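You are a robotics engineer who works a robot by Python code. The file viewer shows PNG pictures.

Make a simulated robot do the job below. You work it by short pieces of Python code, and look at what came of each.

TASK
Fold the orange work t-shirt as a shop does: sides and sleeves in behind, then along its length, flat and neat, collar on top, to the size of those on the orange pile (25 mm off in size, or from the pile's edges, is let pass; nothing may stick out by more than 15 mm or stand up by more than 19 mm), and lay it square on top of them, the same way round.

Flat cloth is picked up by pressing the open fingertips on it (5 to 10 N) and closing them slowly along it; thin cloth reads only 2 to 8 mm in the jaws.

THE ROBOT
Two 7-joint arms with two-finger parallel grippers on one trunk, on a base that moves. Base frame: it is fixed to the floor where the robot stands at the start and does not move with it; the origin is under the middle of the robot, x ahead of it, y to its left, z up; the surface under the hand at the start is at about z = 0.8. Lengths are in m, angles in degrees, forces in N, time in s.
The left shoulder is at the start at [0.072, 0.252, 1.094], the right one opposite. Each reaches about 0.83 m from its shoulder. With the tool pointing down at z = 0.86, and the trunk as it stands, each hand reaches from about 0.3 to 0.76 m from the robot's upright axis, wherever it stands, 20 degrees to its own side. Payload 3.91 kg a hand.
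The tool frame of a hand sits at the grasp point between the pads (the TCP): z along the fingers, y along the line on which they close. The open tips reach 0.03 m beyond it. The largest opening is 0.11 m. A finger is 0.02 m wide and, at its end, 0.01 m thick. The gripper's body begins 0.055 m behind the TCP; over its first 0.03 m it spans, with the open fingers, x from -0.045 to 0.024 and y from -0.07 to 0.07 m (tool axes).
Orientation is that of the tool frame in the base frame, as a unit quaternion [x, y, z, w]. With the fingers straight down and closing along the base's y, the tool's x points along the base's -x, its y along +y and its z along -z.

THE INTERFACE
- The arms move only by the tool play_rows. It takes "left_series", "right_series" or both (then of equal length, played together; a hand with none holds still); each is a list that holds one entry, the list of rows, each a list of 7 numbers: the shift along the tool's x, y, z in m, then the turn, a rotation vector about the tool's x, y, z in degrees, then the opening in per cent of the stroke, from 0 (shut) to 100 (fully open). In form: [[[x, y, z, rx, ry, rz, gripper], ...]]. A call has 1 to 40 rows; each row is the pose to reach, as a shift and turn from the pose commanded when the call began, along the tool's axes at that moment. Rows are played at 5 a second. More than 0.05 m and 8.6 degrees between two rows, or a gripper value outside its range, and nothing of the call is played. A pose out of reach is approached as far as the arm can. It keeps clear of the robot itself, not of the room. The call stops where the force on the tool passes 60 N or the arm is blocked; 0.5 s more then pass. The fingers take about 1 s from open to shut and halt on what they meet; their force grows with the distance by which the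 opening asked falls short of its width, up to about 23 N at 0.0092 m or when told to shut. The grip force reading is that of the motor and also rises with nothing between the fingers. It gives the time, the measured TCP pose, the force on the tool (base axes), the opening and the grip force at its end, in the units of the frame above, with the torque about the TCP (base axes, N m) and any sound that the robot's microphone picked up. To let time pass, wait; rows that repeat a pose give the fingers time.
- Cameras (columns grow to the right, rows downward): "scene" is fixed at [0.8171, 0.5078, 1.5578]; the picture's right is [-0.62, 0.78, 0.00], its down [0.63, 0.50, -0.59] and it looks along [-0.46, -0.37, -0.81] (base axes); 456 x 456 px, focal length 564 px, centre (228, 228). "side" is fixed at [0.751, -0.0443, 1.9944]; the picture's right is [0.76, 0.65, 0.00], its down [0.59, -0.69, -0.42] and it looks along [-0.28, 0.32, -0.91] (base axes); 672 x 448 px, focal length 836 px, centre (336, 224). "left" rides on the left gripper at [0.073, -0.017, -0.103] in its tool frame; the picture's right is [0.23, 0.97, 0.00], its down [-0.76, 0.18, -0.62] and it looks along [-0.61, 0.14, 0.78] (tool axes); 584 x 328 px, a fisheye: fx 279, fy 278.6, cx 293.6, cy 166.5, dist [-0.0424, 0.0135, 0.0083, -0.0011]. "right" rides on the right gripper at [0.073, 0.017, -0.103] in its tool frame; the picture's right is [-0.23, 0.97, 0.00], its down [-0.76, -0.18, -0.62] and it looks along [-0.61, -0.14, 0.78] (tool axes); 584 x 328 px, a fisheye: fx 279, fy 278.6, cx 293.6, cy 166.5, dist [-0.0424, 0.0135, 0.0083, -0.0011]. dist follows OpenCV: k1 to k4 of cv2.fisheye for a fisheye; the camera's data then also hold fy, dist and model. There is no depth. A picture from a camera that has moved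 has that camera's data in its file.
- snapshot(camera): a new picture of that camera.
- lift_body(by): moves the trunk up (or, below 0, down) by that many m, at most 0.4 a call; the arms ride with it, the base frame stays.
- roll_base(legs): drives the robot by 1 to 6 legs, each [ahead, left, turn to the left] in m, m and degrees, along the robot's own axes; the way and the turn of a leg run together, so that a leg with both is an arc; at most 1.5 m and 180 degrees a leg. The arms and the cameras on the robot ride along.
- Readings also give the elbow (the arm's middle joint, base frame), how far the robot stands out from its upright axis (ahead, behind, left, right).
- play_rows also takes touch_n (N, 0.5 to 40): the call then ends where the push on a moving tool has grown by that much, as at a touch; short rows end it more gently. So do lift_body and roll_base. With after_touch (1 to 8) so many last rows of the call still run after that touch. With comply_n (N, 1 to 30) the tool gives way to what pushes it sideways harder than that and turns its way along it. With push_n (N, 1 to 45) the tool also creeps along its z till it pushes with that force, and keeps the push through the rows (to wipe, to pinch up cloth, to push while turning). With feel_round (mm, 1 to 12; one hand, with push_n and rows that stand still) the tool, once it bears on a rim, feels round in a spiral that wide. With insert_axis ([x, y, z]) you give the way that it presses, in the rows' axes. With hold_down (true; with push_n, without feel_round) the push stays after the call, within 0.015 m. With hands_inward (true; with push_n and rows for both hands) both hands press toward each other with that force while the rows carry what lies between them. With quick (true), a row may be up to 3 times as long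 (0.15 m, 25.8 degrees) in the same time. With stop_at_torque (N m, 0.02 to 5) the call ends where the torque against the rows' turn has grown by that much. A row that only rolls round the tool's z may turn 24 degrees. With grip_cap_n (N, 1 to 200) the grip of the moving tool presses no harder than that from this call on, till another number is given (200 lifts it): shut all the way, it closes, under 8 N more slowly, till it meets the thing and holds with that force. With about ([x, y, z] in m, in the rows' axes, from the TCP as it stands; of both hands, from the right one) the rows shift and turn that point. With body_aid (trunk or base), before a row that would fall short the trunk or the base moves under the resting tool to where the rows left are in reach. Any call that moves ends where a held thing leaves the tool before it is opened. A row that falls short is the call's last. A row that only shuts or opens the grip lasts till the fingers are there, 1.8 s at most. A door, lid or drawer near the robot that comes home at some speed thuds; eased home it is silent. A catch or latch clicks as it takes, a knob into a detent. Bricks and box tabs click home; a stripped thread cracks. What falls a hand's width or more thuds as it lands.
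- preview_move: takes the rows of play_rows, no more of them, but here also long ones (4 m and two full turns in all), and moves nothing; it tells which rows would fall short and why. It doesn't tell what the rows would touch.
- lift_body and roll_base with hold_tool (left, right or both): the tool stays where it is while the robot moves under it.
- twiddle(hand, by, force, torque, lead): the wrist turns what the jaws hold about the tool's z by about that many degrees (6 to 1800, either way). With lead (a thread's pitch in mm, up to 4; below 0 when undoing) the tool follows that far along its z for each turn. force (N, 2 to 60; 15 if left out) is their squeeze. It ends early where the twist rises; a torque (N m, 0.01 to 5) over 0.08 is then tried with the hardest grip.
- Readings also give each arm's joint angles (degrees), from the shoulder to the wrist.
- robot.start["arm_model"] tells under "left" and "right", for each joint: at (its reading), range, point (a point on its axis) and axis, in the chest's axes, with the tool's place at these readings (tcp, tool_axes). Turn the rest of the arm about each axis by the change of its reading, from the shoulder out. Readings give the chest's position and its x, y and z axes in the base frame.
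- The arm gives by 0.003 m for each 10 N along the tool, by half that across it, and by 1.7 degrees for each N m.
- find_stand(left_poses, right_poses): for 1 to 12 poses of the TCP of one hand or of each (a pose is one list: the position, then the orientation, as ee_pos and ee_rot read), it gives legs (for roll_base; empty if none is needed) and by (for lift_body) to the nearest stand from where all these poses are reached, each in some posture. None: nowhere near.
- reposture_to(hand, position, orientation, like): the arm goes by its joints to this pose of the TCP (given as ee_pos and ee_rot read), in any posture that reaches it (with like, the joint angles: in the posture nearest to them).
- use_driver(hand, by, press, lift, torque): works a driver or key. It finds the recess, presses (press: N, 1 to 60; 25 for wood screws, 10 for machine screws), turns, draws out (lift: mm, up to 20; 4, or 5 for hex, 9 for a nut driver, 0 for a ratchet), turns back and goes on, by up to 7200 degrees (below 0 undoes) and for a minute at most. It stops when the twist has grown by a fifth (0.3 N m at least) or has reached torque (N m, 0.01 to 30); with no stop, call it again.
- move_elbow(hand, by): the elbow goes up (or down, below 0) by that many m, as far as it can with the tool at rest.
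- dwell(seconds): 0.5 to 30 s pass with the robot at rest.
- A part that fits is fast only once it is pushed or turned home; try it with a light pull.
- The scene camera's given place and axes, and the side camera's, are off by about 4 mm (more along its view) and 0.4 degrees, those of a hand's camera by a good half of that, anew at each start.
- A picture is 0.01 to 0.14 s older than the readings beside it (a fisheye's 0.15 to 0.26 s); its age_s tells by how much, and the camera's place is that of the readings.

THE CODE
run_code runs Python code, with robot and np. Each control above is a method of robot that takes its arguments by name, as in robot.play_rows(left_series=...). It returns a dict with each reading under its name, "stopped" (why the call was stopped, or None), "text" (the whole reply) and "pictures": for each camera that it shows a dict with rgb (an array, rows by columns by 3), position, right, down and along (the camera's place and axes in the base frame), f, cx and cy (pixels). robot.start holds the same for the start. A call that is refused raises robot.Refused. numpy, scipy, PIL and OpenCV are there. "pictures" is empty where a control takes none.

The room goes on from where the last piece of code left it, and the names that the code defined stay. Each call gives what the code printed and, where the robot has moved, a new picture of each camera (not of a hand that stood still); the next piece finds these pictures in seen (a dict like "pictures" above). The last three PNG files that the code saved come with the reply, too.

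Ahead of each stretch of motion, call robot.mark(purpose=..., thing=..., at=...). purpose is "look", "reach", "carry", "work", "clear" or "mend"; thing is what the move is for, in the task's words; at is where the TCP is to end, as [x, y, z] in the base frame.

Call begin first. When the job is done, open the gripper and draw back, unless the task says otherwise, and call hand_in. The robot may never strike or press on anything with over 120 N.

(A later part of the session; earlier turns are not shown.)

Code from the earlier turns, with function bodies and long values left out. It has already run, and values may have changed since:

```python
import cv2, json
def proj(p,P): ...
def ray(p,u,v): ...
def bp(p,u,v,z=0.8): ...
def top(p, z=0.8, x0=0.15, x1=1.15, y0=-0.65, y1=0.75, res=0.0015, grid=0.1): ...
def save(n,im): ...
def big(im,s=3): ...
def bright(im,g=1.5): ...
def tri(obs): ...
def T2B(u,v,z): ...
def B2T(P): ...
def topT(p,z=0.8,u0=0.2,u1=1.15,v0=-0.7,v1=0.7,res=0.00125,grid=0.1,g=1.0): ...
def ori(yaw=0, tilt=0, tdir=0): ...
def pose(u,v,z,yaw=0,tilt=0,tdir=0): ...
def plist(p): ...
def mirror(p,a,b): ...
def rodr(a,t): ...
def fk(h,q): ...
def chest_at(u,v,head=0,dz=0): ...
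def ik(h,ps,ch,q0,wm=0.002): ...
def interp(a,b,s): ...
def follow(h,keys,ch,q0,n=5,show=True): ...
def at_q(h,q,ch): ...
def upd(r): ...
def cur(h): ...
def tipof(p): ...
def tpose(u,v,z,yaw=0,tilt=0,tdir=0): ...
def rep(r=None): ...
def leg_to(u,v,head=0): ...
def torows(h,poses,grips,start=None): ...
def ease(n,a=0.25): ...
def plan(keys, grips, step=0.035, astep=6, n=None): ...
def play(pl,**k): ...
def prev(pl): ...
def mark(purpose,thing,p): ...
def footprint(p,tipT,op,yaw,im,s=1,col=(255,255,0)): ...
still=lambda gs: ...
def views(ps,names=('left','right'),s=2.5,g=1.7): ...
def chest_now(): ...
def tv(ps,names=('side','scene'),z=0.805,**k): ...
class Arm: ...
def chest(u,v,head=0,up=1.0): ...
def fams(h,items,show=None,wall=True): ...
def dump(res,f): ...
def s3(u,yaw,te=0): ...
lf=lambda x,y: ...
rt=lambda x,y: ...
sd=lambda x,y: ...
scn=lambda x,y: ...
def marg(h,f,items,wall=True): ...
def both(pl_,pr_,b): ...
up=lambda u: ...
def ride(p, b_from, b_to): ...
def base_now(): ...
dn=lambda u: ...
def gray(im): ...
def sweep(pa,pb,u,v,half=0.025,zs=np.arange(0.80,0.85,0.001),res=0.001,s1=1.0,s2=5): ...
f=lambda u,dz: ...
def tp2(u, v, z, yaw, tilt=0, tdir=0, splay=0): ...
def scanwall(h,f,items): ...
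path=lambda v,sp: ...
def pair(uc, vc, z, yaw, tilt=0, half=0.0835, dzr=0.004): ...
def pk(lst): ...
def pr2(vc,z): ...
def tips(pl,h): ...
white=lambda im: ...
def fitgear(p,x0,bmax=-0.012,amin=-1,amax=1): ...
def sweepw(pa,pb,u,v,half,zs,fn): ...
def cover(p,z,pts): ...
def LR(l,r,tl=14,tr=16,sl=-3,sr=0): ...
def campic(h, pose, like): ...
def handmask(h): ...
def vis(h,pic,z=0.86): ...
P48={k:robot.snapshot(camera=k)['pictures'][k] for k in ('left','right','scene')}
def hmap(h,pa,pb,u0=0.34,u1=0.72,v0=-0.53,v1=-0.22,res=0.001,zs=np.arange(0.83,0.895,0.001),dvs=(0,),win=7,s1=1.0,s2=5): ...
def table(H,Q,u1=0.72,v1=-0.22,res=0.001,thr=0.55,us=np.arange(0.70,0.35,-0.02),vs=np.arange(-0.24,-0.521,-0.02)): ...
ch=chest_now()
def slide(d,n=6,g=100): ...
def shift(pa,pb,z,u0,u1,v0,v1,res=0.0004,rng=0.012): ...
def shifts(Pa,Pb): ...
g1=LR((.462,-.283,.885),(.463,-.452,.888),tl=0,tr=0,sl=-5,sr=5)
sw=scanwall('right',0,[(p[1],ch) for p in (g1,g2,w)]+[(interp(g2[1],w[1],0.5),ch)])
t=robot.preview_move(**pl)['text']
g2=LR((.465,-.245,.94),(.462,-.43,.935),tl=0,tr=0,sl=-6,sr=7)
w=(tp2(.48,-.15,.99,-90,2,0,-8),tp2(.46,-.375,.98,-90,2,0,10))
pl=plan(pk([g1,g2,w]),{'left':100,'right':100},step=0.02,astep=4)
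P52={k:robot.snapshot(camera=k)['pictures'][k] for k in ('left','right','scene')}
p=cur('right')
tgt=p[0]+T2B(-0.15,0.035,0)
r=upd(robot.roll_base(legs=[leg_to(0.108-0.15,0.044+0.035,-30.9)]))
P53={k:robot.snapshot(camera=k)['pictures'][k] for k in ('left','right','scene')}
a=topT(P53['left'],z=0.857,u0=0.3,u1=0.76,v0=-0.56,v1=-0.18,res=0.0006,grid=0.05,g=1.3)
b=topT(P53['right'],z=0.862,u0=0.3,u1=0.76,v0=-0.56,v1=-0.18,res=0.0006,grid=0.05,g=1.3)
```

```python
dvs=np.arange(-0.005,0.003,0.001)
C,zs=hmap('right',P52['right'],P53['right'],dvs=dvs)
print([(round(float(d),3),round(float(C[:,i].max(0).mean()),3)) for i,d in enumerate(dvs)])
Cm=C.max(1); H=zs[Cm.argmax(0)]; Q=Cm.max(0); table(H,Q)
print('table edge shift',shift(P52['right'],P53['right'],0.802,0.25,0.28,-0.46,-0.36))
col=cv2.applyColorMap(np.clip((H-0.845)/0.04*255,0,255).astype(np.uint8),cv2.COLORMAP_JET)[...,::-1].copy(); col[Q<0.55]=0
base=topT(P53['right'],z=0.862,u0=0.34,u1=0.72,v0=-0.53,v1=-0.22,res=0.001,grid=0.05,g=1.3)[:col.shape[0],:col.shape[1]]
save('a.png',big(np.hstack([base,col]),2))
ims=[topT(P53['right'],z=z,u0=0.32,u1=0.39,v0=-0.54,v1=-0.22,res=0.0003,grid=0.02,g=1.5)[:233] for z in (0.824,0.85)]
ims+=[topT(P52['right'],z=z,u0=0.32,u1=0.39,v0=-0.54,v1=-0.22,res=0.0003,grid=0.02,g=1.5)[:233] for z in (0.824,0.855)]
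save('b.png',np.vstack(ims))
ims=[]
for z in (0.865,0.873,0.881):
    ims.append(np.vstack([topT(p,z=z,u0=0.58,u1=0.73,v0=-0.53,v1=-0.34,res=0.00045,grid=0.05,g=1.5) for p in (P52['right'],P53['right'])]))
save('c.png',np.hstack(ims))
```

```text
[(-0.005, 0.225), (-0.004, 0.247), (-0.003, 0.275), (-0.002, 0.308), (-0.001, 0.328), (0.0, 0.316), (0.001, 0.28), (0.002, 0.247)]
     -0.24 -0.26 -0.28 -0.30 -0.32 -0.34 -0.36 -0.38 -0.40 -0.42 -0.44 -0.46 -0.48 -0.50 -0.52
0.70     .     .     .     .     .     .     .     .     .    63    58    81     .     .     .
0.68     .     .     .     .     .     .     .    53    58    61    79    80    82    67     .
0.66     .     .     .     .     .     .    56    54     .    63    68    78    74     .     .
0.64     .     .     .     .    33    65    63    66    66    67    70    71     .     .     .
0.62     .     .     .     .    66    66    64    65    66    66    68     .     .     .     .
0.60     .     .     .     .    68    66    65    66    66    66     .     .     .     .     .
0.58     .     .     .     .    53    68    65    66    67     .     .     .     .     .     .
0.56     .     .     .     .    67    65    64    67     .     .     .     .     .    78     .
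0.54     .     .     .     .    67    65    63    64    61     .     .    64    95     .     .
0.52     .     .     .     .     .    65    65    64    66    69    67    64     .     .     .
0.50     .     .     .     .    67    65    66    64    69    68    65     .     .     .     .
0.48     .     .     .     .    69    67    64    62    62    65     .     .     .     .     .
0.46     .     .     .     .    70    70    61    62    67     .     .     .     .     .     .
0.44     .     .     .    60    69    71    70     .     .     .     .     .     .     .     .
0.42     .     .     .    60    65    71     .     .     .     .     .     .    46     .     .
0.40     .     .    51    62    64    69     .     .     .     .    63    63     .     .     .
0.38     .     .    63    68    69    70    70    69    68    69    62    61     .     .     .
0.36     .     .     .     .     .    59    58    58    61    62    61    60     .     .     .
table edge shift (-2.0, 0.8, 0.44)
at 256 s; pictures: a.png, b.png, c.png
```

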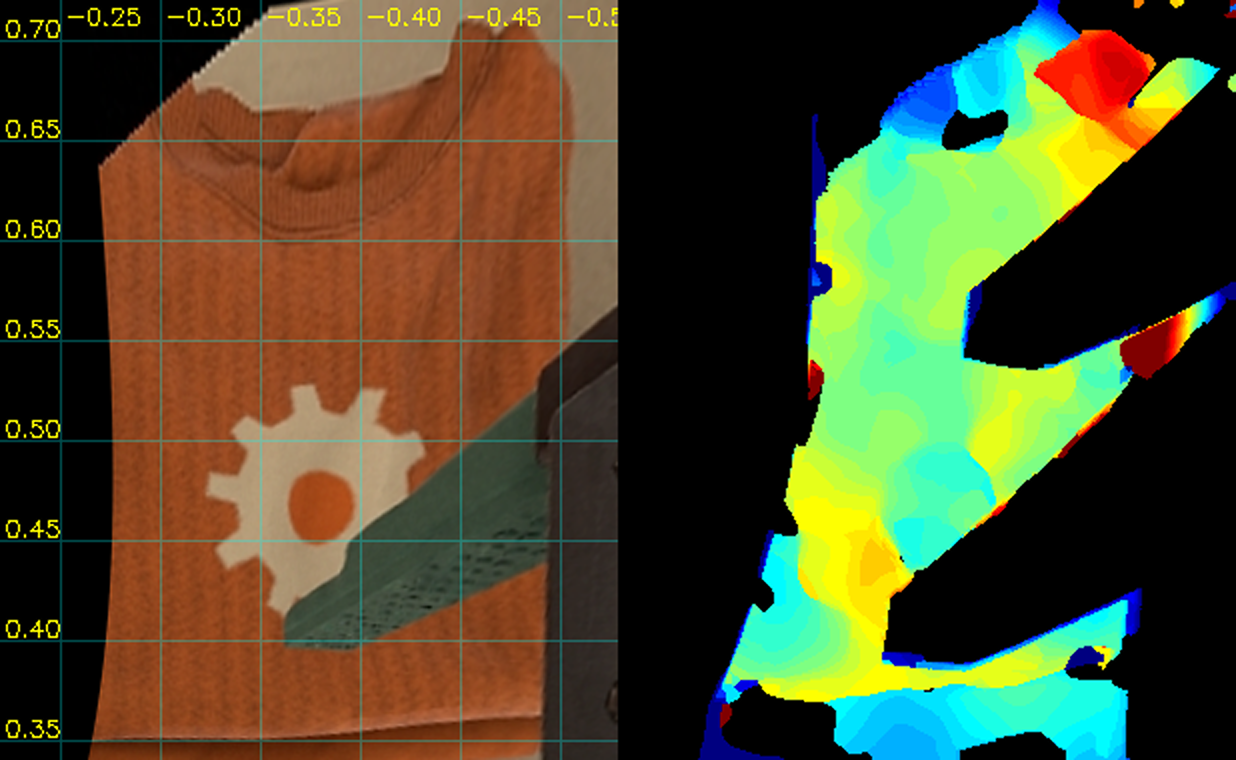

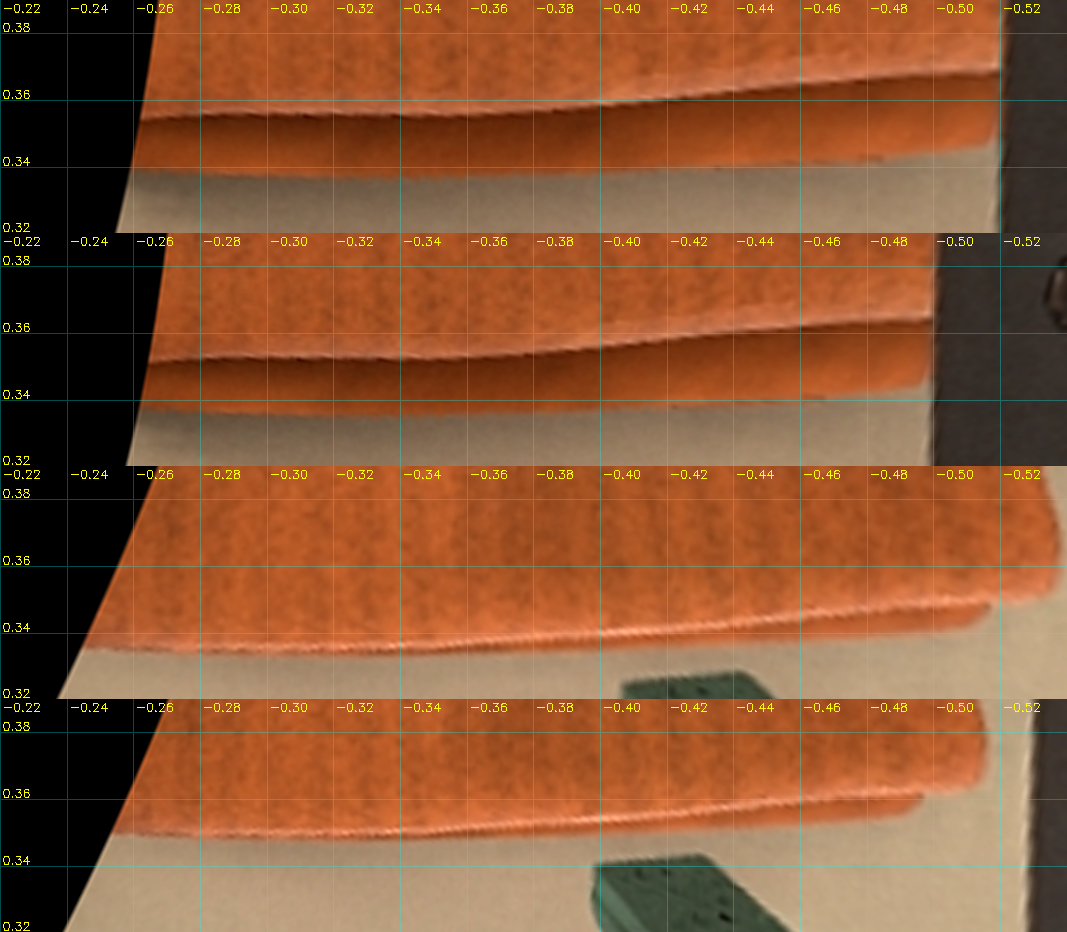

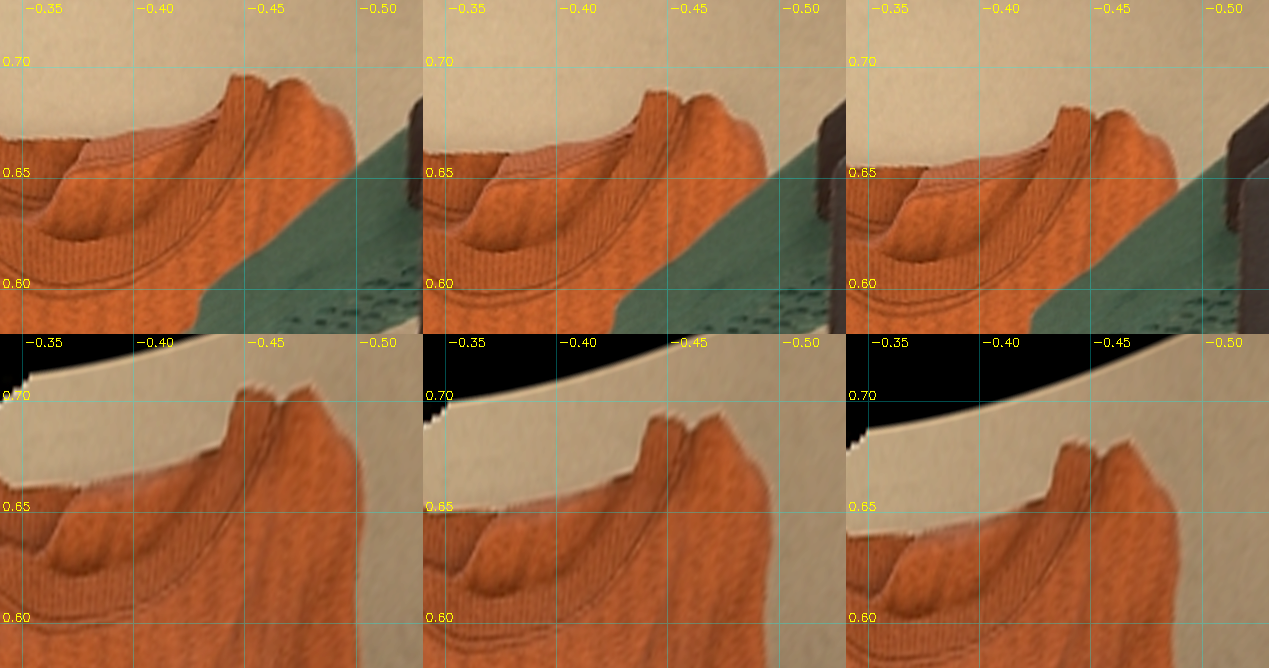

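```python
dvs=np.arange(-0.004,0.004,0.001)
C,zs=hmap('left',P52['left'],P53['left'],dvs=dvs,win=9,s1=1.3,s2=7)
print([(round(float(d),3),round(float(C[:,i].max(0).mean()),3)) for i,d in enumerate(dvs)])
Cm=C.max(1); H=zs[Cm.argmax(0)]; Q=Cm.max(0); table(H,Q,thr=0.5,vs=np.arange(-0.23,-0.40,-0.015))
X,e=tri([(P52['left'],430.5,155),(P53['left'],483,186)]); print('left shoulder corner',np.round(B2T(X),4),e)
X,e=tri([(P52['left'],428,133),(P53['left'],481.5,168)]); print('left hem corner',np.round(B2T(X),4),e)
save('a.png',np.hstack([big(bright(P52['left']['rgb'][95:235,330:450],2.0),5),big(bright(P53['left']['rgb'][95:235,390:510],2.0),5)]))
save('b.png',np.hstack([big(bright(P52['right']['rgb'][0:190,420:530],1.8),5),big(bright(P53['right']['rgb'][0:190,474:584],1.8),5)]))
save('c.png',big(bright(P53['scene']['rgb'][80:260,0:130],1.5),5))
```

```text
[(-0.004, 0.1), (-0.003, 0.111), (-0.002, 0.123), (-0.001, 0.134), (0.0, 0.145), (0.001, 0.15), (0.002, 0.147), (0.003, 0.138)]
     -0.23 -0.24 -0.26 -0.27 -0.29 -0.30 -0.32 -0.33 -0.35 -0.36 -0.38 -0.39
0.70    46    47    40     .     .     .     .     .     .     .     .     .
0.68    51     .     .     .     .     .     .     .     .     .     .     .
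0.66     .     .     .     .     .     .     .     .     .     .     .     .
0.64    30     .     .     .     .     .     .     .     .     .     .     .
0.62    32    37    30    39     .     .     .     .     .     .     .     .
0.60    61    45    46     .     .     .     .     .     .     .     .     .
0.58    41    53     .     .     .     .     .     .     .     .     .     .
0.56    43     .     .     .     .     .     .     .    48    47     .     .
0.54     .     .     .     .     .     .     .    60    60     .     .     .
0.52     .     .     .     .     .    64    61    60    59     .     .     .
0.50     .     .     .    47    62    64    63    62    59     .     .     .
0.48     .     .    39    30    61    65    65    65    59     .     .     .
0.46    36    58    49    41    60    68    66    67    59     .     .     .
0.44    40    54    52    30    60    59    66    67     .     .     .     .
0.42    50    47    40    30    60    60    63    65    44     .     .     .
0.40    85    45    44    31     .    69    65    65    55    41     .     .
0.38     .     .     .     .     .     .     .     .     .     .     .     .
0.36     .     .     .     .     .     .     .    62     .     .     .     .
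left shoulder corner [ 0.6775 -0.2438  0.8688] [array([-0.,  0.]), array([ 0., -0.])]
left hem corner [ 0.6744 -0.2282  0.8431] [array([ 0.1, -0.2]), array([-0.1,  0.1])]
at 256 s; pictures: a.png, b.png, c.png
```

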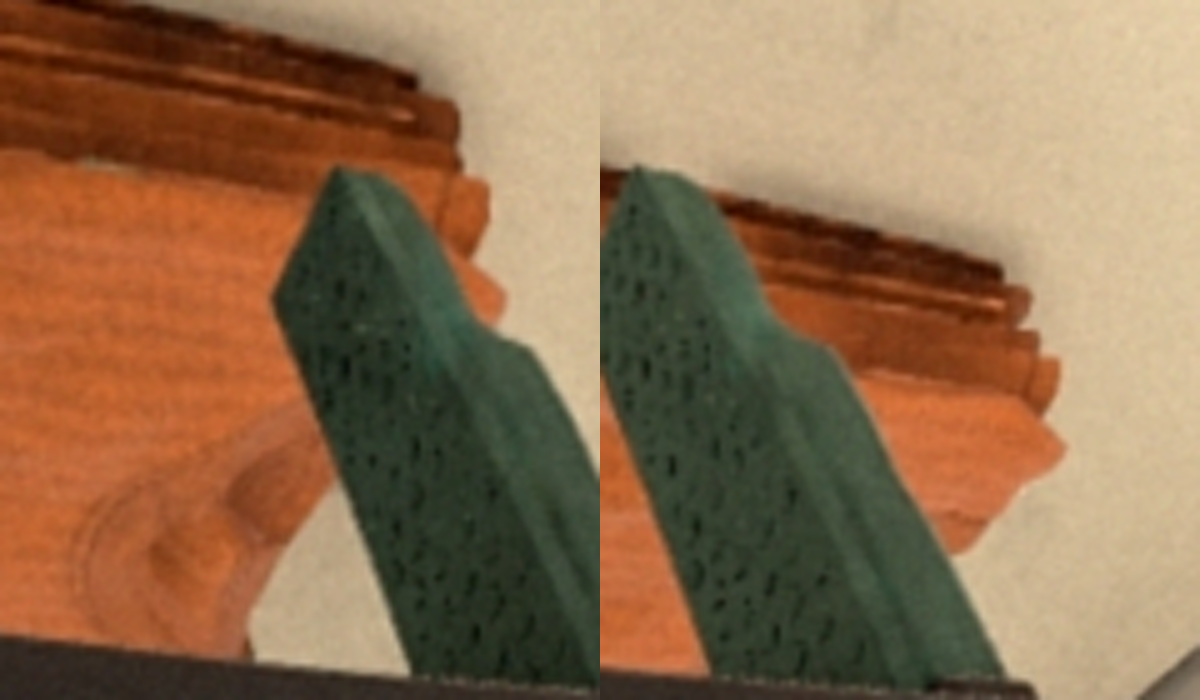

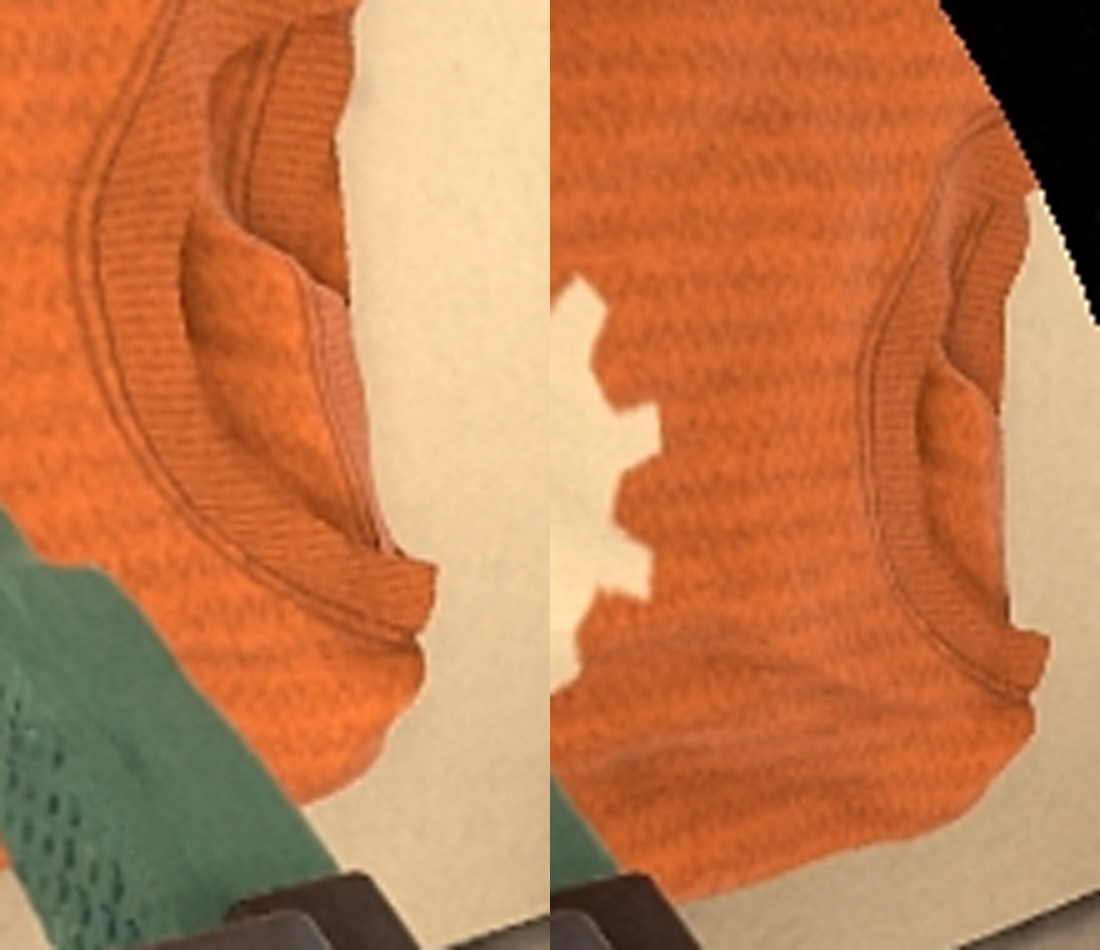

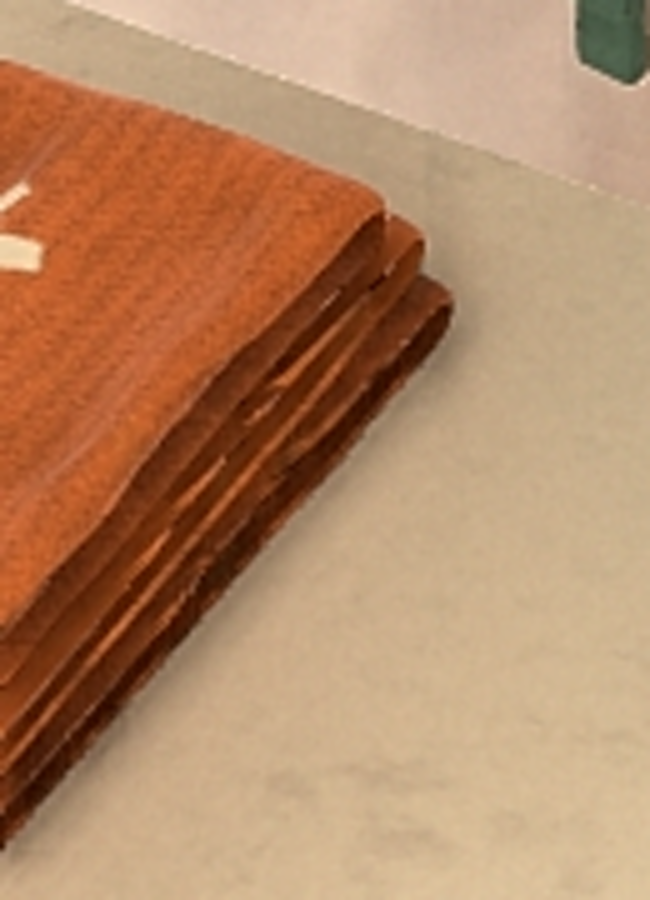

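```python
h1=tp2(.635,-.445,.925,-90,15,0,3)
h2=tp2(.660,-.457,.890,-90,18,0,0)
h3=tp2(.663,-.458,.857,-90,18,0,0)
h4=tp2(.675,-.461,.855,-90,20,0,0)
mark('mend','smooth the curled right shoulder of the t-shirt',h4)
r=upd(robot.roll_base(legs=[leg_to(0.112,0.046,-31)])); rep(r)
ch=chest_now()
print(scanwall('right',0,[(p,ch) for p in (cur('right'),h1,h2,h3,h4)]))
prev(plan({'right':[h1,h2,h3,h4]},{'right':0},step=0.02,astep=4))
P54={k:robot.snapshot(camera=k)['pictures'][k] for k in ('left','right')}
save('a.png',topT(P54['right'],z=0.878,u0=0.55,u1=0.74,v0=-0.54,v1=-0.3,res=0.0004,grid=0.025,g=1.4))
```

```text
t 257.4 stopped None
left tip [ 0.4822 -0.1442  0.9829] zax [ 0.03 -0.14 -0.99] F [ 0.5 -0.4 -0.7] open 0.1099 ff 0.0 q [ 121   21  -73  114   92 -100   34] elb [0.62 0.14 1.11]
right tip [ 0.4641 -0.3697  0.972 ] zax [ 0.02  0.18 -0.98] F [0.2 0.4 0.1] open 0.1096 ff 0.0 q [116  39 -69  96 -82 103 -62] elb [ 0.18 -0.51  1.09]
base [0.108 0.046] -30.4 chest [0.155 0.019 1.108] [0.8222, -0.2736, -0.4991] [-0.362, 0.152]
([28, 41, 41, 40, 38], [-0.51, -0.45, -0.44, -0.43, -0.43])
17 rows: every row is in reach
at 257 s; pictures: scene, right, left, side, a.png
```

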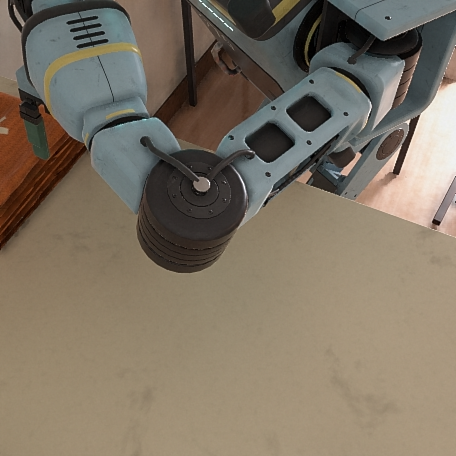

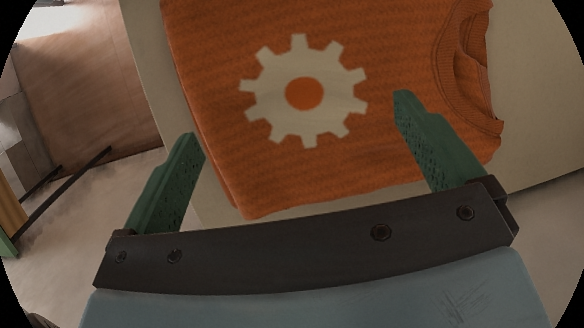

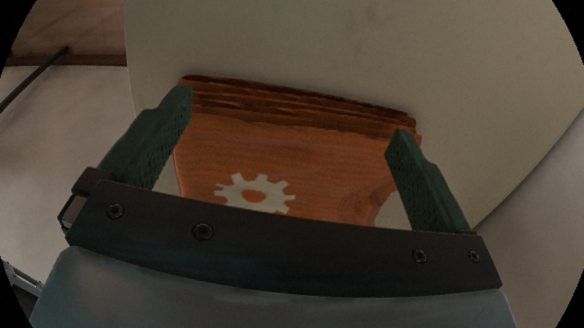

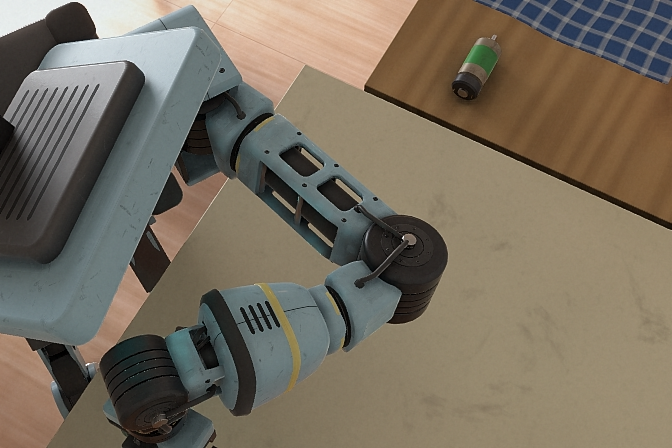

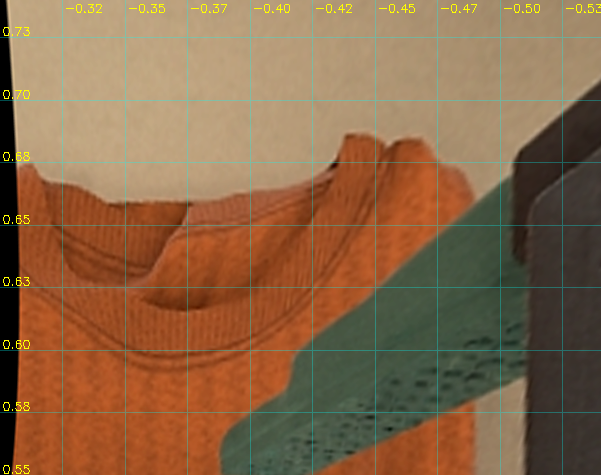

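```python
h2=tp2(.659,-.456,.897,-90,18,0,0)
r=play(plan({'right':[h1,h2]},{'right':[100,0,0]},step=0.022,astep=4))
P55={k:robot.snapshot(camera=k)['pictures'][k] for k in ('right',)}
save('a.png',big(bright(P55['right']['rgb'],1.4),2))
ims=[]
for z in (0.865,0.873,0.881):
    ims.append(np.vstack([topT(p,z=z,u0=0.58,u1=0.73,v0=-0.53,v1=-0.34,res=0.00045,grid=0.05,g=1.5) for p in (P54['right'],P55['right'])]))
save('b.png',np.hstack(ims))
```

```text
t 260.4 stopped None
left tip [ 0.482  -0.1441  0.9833] zax [ 0.03 -0.14 -0.99] F [ 0.5 -0.5 -0.6] open 0.1099 ff 0.0 q [ 121   21  -73  114   92 -100   34] elb [0.62 0.14 1.11]
right tip [ 0.6584 -0.4559  0.8973] zax [ 0.31 -0.   -0.95] F [0.4 0.7 0.1] open 0.0 ff 17.8 q [ 114   18  -74   51 -103   79  -88] elb [ 0.28 -0.43  1.07]
base [0.108 0.046] -30.4 chest [0.155 0.019 1.108] [0.8226, -0.2737, -0.4985] [-0.362, 0.152]
at 260 s; pictures: scene, right, side, a.png, b.png
```

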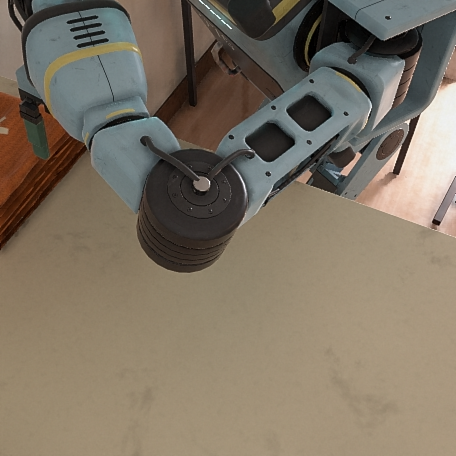

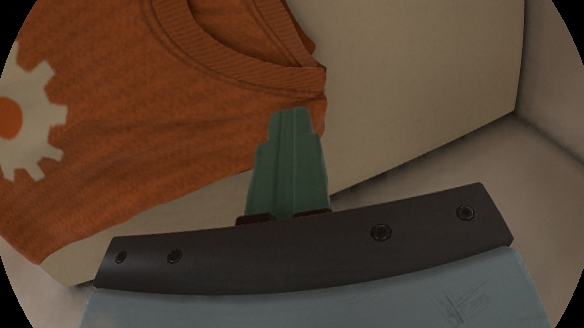

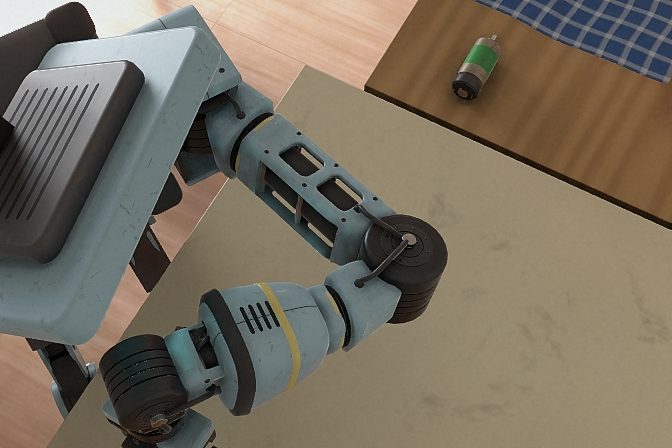

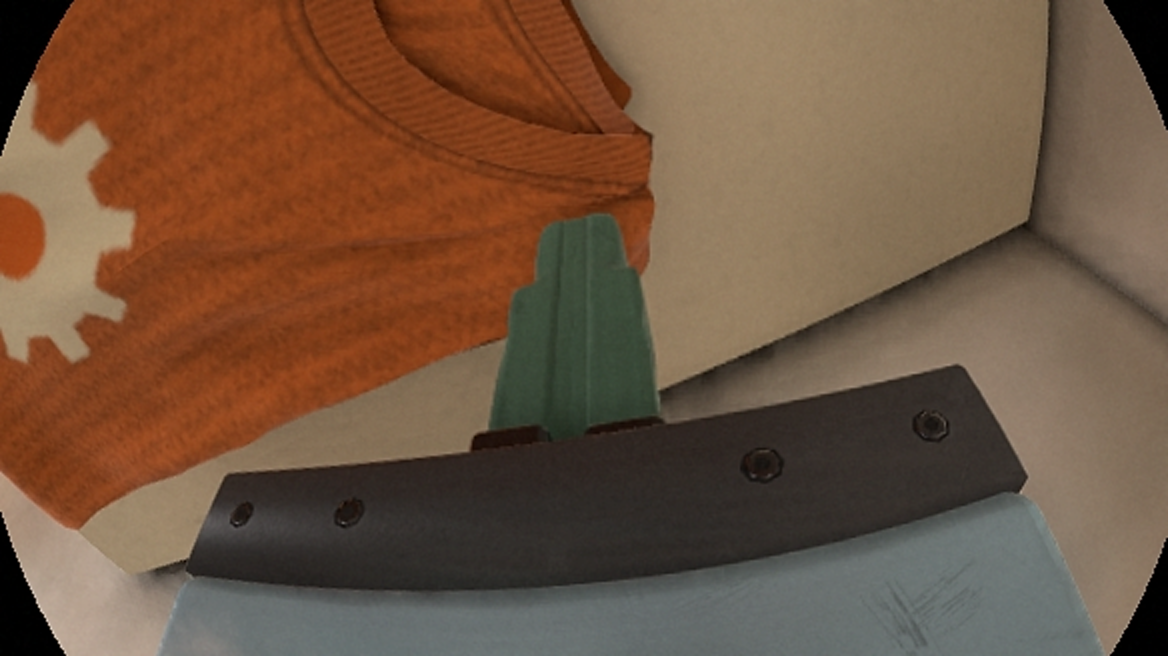

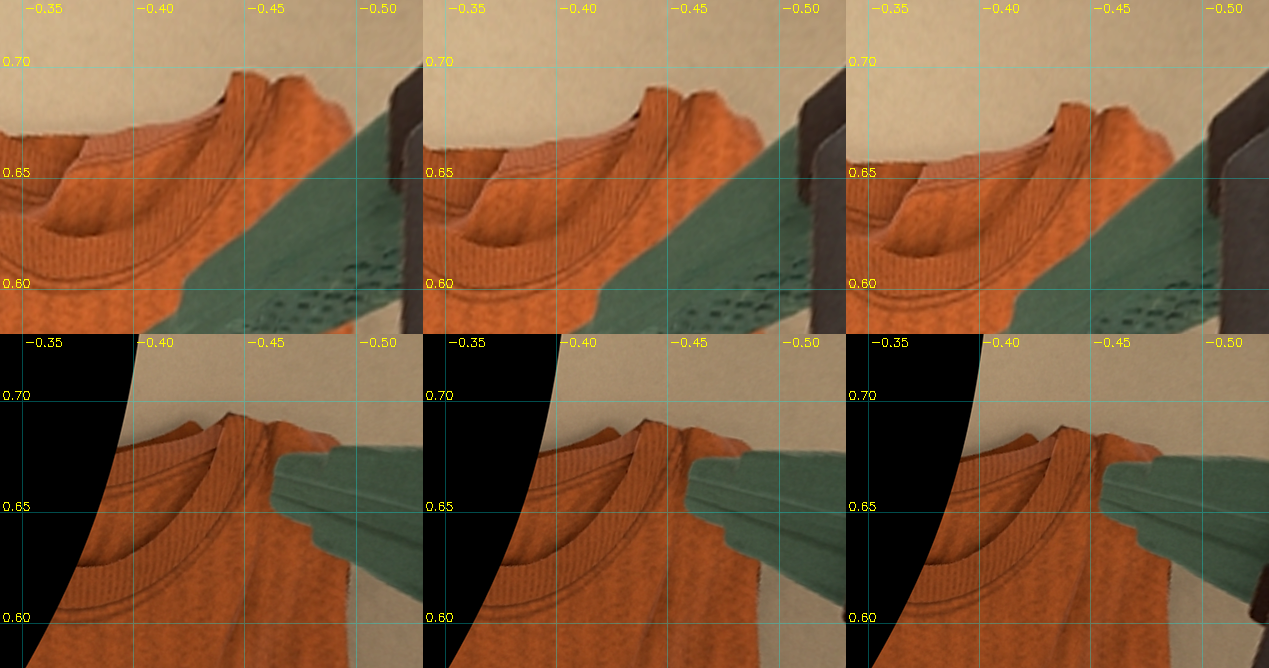

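```python
h3=tp2(.664,-.458,.858,-90,18,0,0)
h4=tp2(.676,-.461,.8545,-90,19,0,0)
pl=plan({'right':[tp2(.662,-.457,.875,-90,18,0,0),h3,h4]},{'right':0},step=0.005,astep=3)
r=play(pl)
P56={k:robot.snapshot(camera=k)['pictures'][k] for k in ('right',)}
save('a.png',big(bright(P56['right']['rgb'],1.4),2))
save('b.png',np.hstack([topT(p,z=0.863,u0=0.33,u1=0.73,v0=-0.55,v1=-0.30,res=0.0005,grid=0.05,g=1.5) for p in (P55['right'],P56['right'])]))
```

```text
t 263.3 stopped None
left tip [ 0.482  -0.1439  0.9833] zax [ 0.03 -0.14 -0.99] F [ 0.5 -0.2 -0.2] open 0.1099 ff 0.1 q [ 121   21  -73  114   92 -100   34] elb [0.62 0.14 1.11]
right tip [ 0.6763 -0.4606  0.8547] zax [ 0.32  0.   -0.95] F [-0.3  0.6  1.3] open 0.0 ff 18.2 q [ 112   13  -75   42 -104   74  -93] elb [ 0.3  -0.41  1.06]
base [0.108 0.046] -30.4 chest [0.155 0.02  1.108] [0.8226, -0.2738, -0.4984] [-0.362, 0.152]
at 263 s; pictures: scene, right, side, a.png, b.png
```

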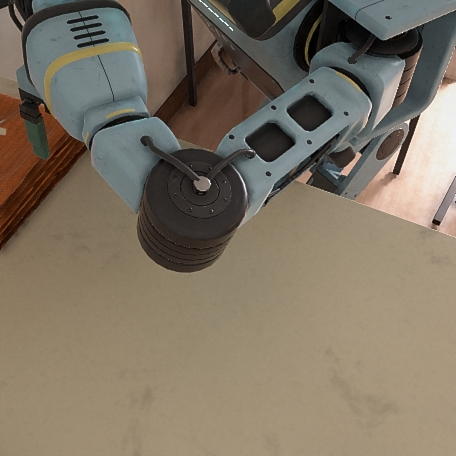

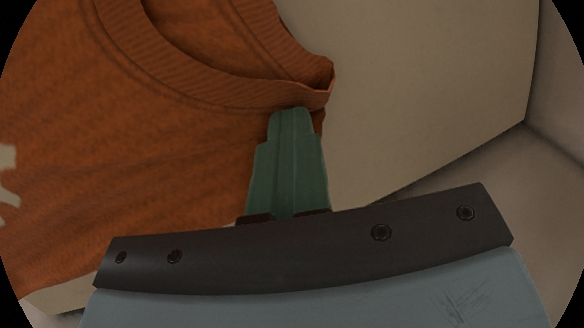

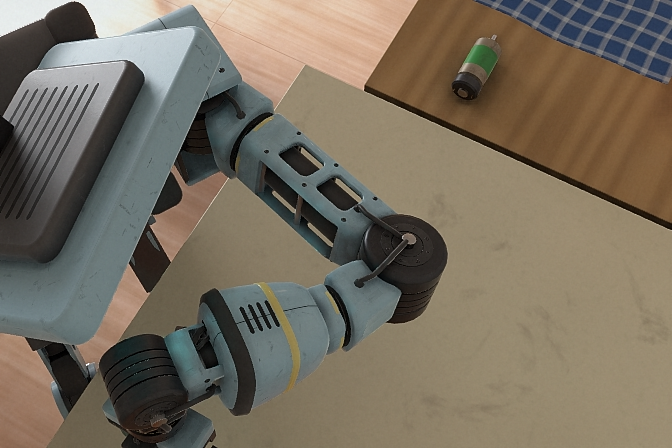

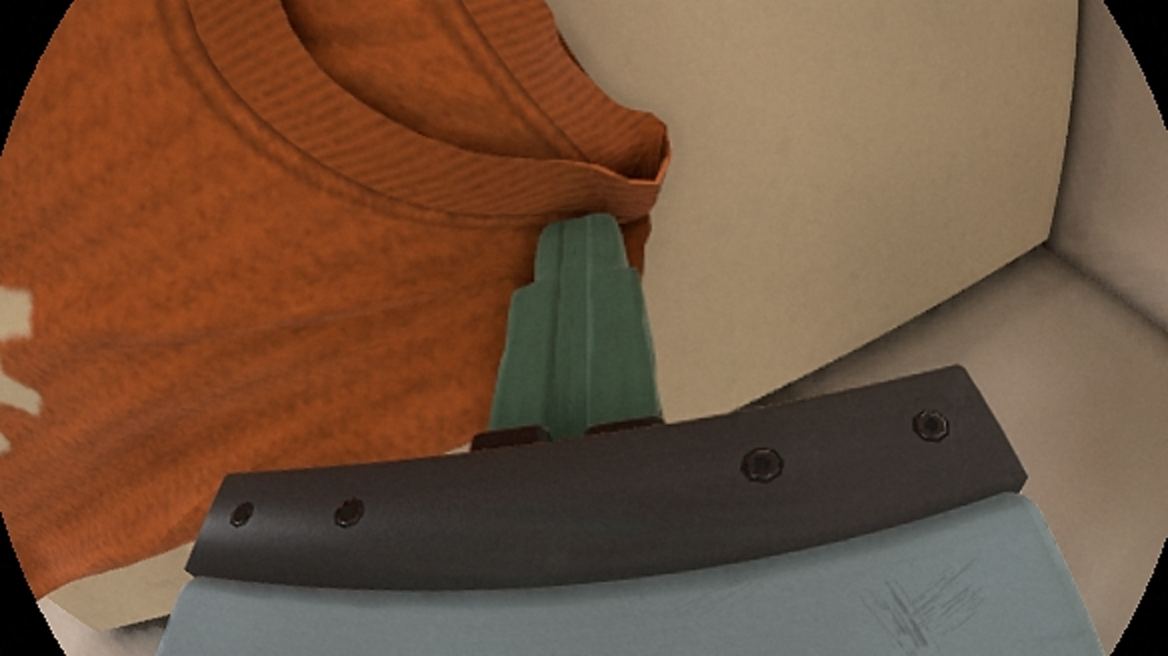

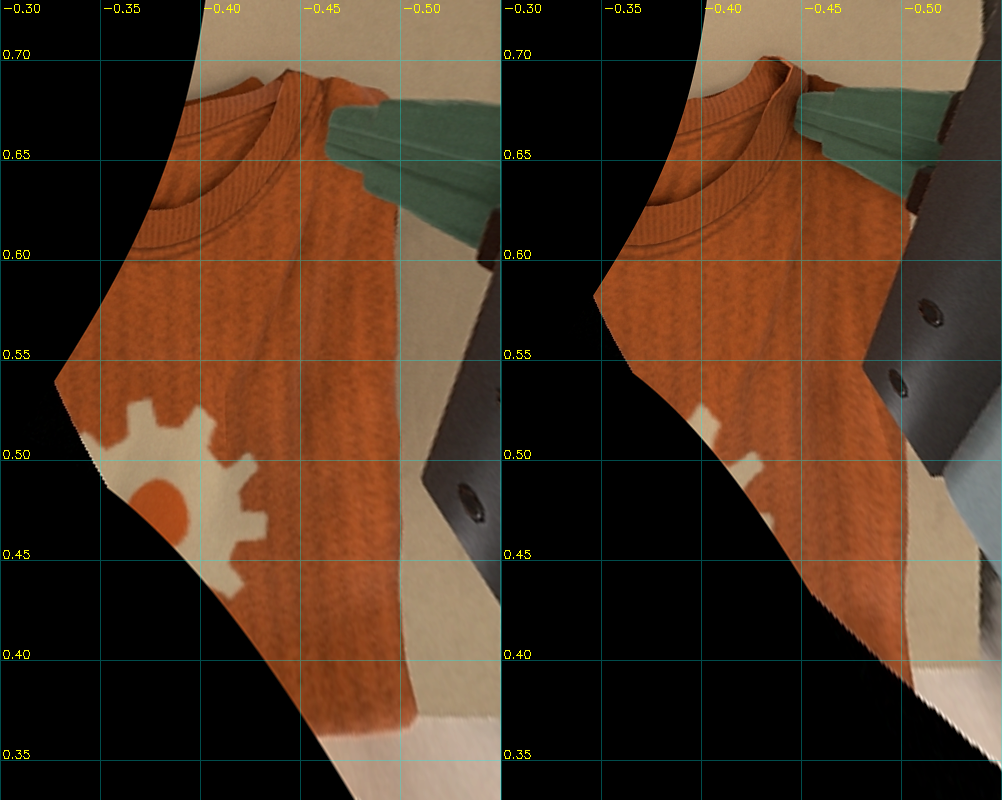

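```python
i1=tp2(.683,-.464,.853,-90,20,0,0)
i2=tp2(.687,-.468,.866,-90,20,0,0)
r=play(plan({'right':[i1,i2]},{'right':0},step=0.004,astep=3))
i3=tp2(.686,-.467,.895,-90,20,0,2)
i4=tp2(.665,-.41,.945,-90,14,0,12)
mark('clear','hand off the folded t-shirt',i4)
r=play(plan({'right':[i3,i4]},{'right':[0,10,100]},step=0.016,astep=4))
P57={k:robot.snapshot(camera=k)['pictures'][k] for k in ('right',)}
save('a.png',big(bright(P57['right']['rgb'],1.4),2))
save('b.png',np.hstack([topT(p,z=0.863,u0=0.33,u1=0.73,v0=-0.55,v1=-0.28,res=0.0005,grid=0.05,g=1.5) for p in (P55['right'],P57['right'])]))
```

```text
t 265.1 stopped None
left tip [ 0.482  -0.144   0.9833] zax [ 0.03 -0.14 -0.99] F [ 0.1 -0.3 -0.5] open 0.1099 ff 0.2 q [ 121   21  -73  114   92 -100   34] elb [0.62 0.14 1.11]
right tip [ 0.6873 -0.4685  0.8658] zax [ 0.34 -0.   -0.94] F [ 0.5  0.3 -0.1] open 0.0 ff 18.0 q [ 113   10  -74   35 -103   73  -97] elb [ 0.31 -0.4   1.07]
base [0.108 0.046] -30.4 chest [0.155 0.02  1.108] [0.8226, -0.2737, -0.4985] [-0.362, 0.152]
t 267.3 stopped None
left tip [ 0.482  -0.1441  0.9832] zax [ 0.03 -0.14 -0.99] F [-0.  -0.6 -0.7] open 0.1099 ff 0.1 q [ 121   21  -73  114   92 -100   34] elb [0.62 0.14 1.11]
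right tip [ 0.6641 -0.4098  0.9448] zax [ 0.24  0.2  -0.95] F [ 0.6  0.9 -0.1] open 0.1099 ff 0.1 q [118  10 -69  39 -94  88 -94] elb [ 0.31 -0.4   1.1 ]
base [0.108 0.046] -30.4 chest [0.155 0.019 1.108] [0.8225, -0.2737, -0.4985] [-0.362, 0.152]
at 267 s; pictures: scene, right, side, a.png, b.png
```

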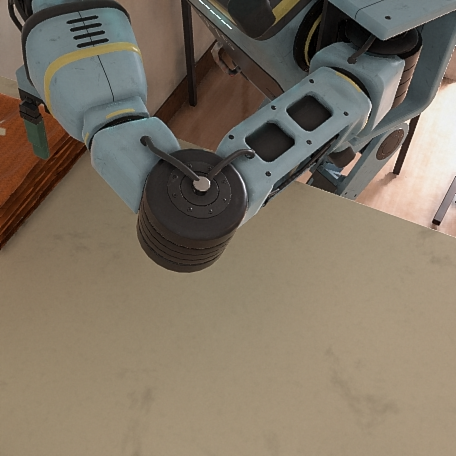

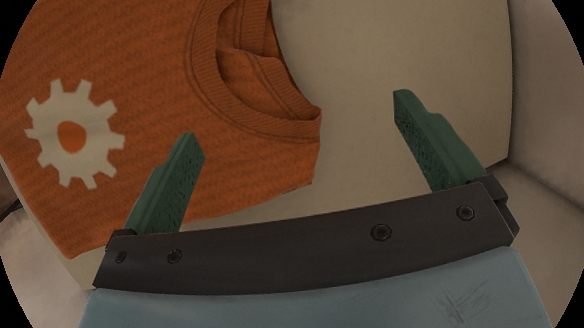

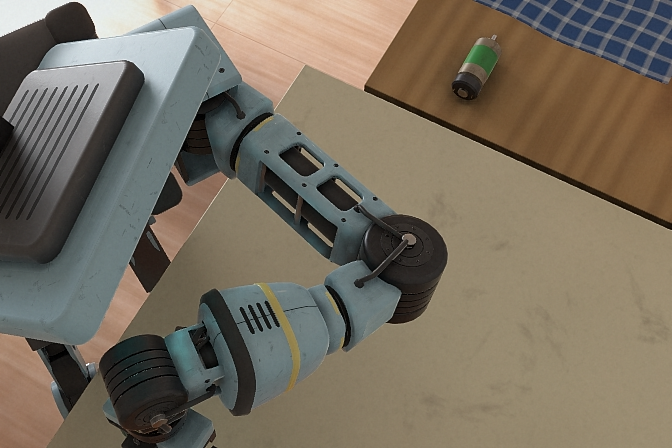

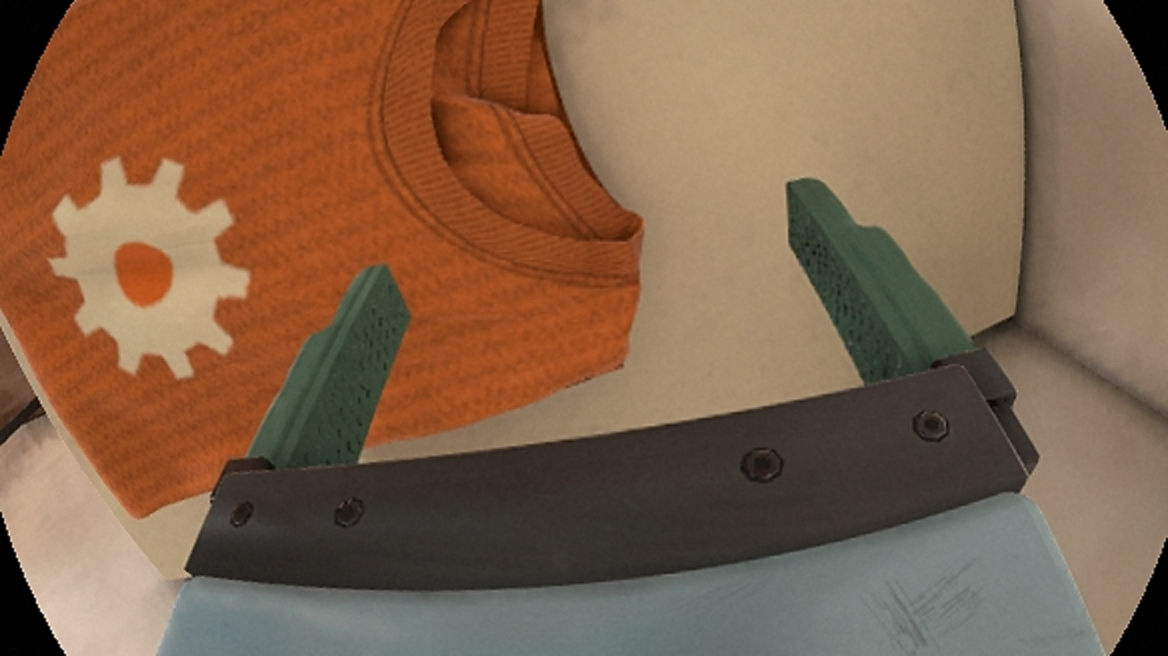

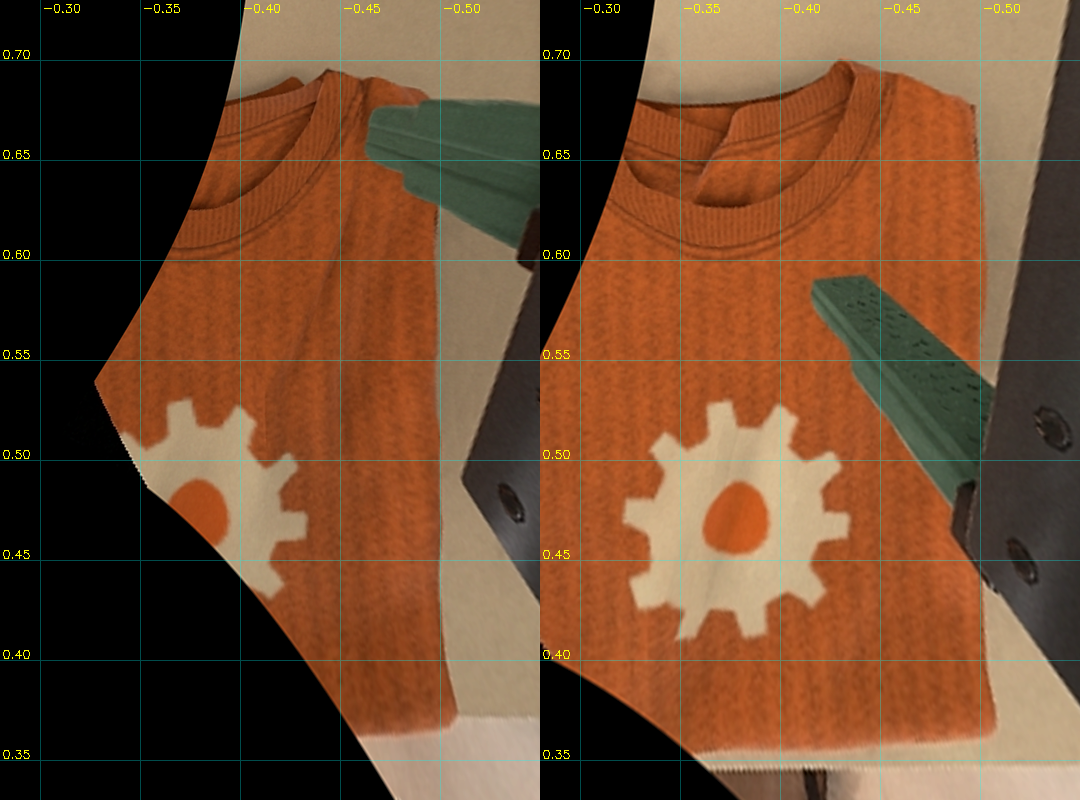

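```python
p=cur('right'); mark('clear','draw back from the pile',p[0]+T2B(-0.18,0.035,0))
r=upd(robot.roll_base(legs=[leg_to(0.108-0.18,0.046+0.035,-30.4)])); rep(r)
P58={k:robot.snapshot(camera=k)['pictures'][k] for k in ('left','right','scene')}
dvs=np.arange(-0.004,0.004,0.001)
C,zs=hmap('right',P57['right'],P58['right'],dvs=dvs,win=6)
print([(round(float(d),3),round(float(C[:,i].max(0).mean()),3)) for i,d in enumerate(dvs)])
Cm=C.max(1); H=zs[Cm.argmax(0)]; Q=Cm.max(0); table(H,Q)
save('a.png',big(bright(P58['right']['rgb'],1.4),2))
col=cv2.applyColorMap(np.clip((H-0.845)/0.04*255,0,255).astype(np.uint8),cv2.COLORMAP_JET)[...,::-1].copy(); col[Q<0.55]=0
base=topT(P58['right'],z=0.862,u0=0.34,u1=0.72,v0=-0.53,v1=-0.22,res=0.001,grid=0.05,g=1.3)[:col.shape[0],:col.shape[1]]
save('b.png',big(np.hstack([base,col]),2))
ims=[]
for z in (0.862,0.870,0.878):
    ims.append(np.vstack([topT(p,z=z,u0=0.58,u1=0.73,v0=-0.53,v1=-0.34,res=0.00045,grid=0.05,g=1.5) for p in (P57['right'],P58['right'])]))
save('c.png',np.hstack(ims))
```

```text
t 269.1 stopped None
left tip [ 0.3044 -0.1099  0.9838] zax [ 0.03 -0.14 -0.99] F [-0.1  0.3 -0.8] open 0.1099 ff 0.0 q [ 121   21  -73  114   92 -100   34] elb [0.44 0.18 1.11]
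right tip [ 0.4868 -0.3757  0.9456] zax [ 0.24  0.21 -0.95] F [0.3 0.5 0. ] open 0.1099 ff 0.2 q [118  10 -69  39 -94  88 -94] elb [ 0.13 -0.37  1.1 ]
base [-0.068  0.081] -30.9 chest [-0.022  0.053  1.108] [0.8229, -0.2738, -0.4978] [-0.362, 0.152]
[(-0.004, 0.272), (-0.003, 0.296), (-0.002, 0.314), (-0.001, 0.305), (0.0, 0.271), (0.001, 0.235), (0.002, 0.21), (0.003, 0.199)]
     -0.24 -0.26 -0.28 -0.30 -0.32 -0.34 -0.36 -0.38 -0.40 -0.42 -0.44 -0.46 -0.48 -0.50 -0.52
0.70     .     .     .     .     .     .    47    48    49    49    65    66     .     .     .
0.68     .     .     .     .     .    49    49    48     .     .    53     .     .     .     .
0.66     .     .     .     .     .     .    52    49     .    65     .     .     .     .     .
0.64     .     .     .     .    37    66    64    65    66     .     .     .     .     .     .
0.62     .     .     .     .    67    66    65    65     .     .     .     .     .    61     .
0.60     .     .     .     .    86    65    65    64     .     .     .    55    65     .     .
0.58     .     .     .     .    42    67    63    63    66     .     .     .    66     .     .
0.56     .     .     .     .    65    64    63    65    65    68     .     .     .    41     .
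0.54     .     .     .     .    65    63    64    65    65    68     .     .     .     .     .
0.52     .     .     .    52    65    63    66    64    66    66    64     .     .     .     .
0.50     .     .     .     .    65    64    66    63    66    65    64    60     .     .     .
0.48     .     .     .    66    65    65    66    63    63    62    60    60     .     .     .
0.46     .     .     .    64    66    67    62    62    65    60    60    60     .     .     .
0.44     .     .     .    62    70    73     .    62    61    61    62    60     .     .     .
0.42     .     .     .    45    68    70    63    61     .    62    64    62     .     .     .
0.40     .     .     .     .    53    70    64     .     .     .    65    31     .     .     .
0.38     .     .     .     .     .    50    54    66     .     .     .     .     .     .     .
0.36     .     .     .     .     .     .     .     .    77     .     .     .     .     .     .
at 269 s; pictures: scene, right, left, side, a.png, b.png, c.png
```

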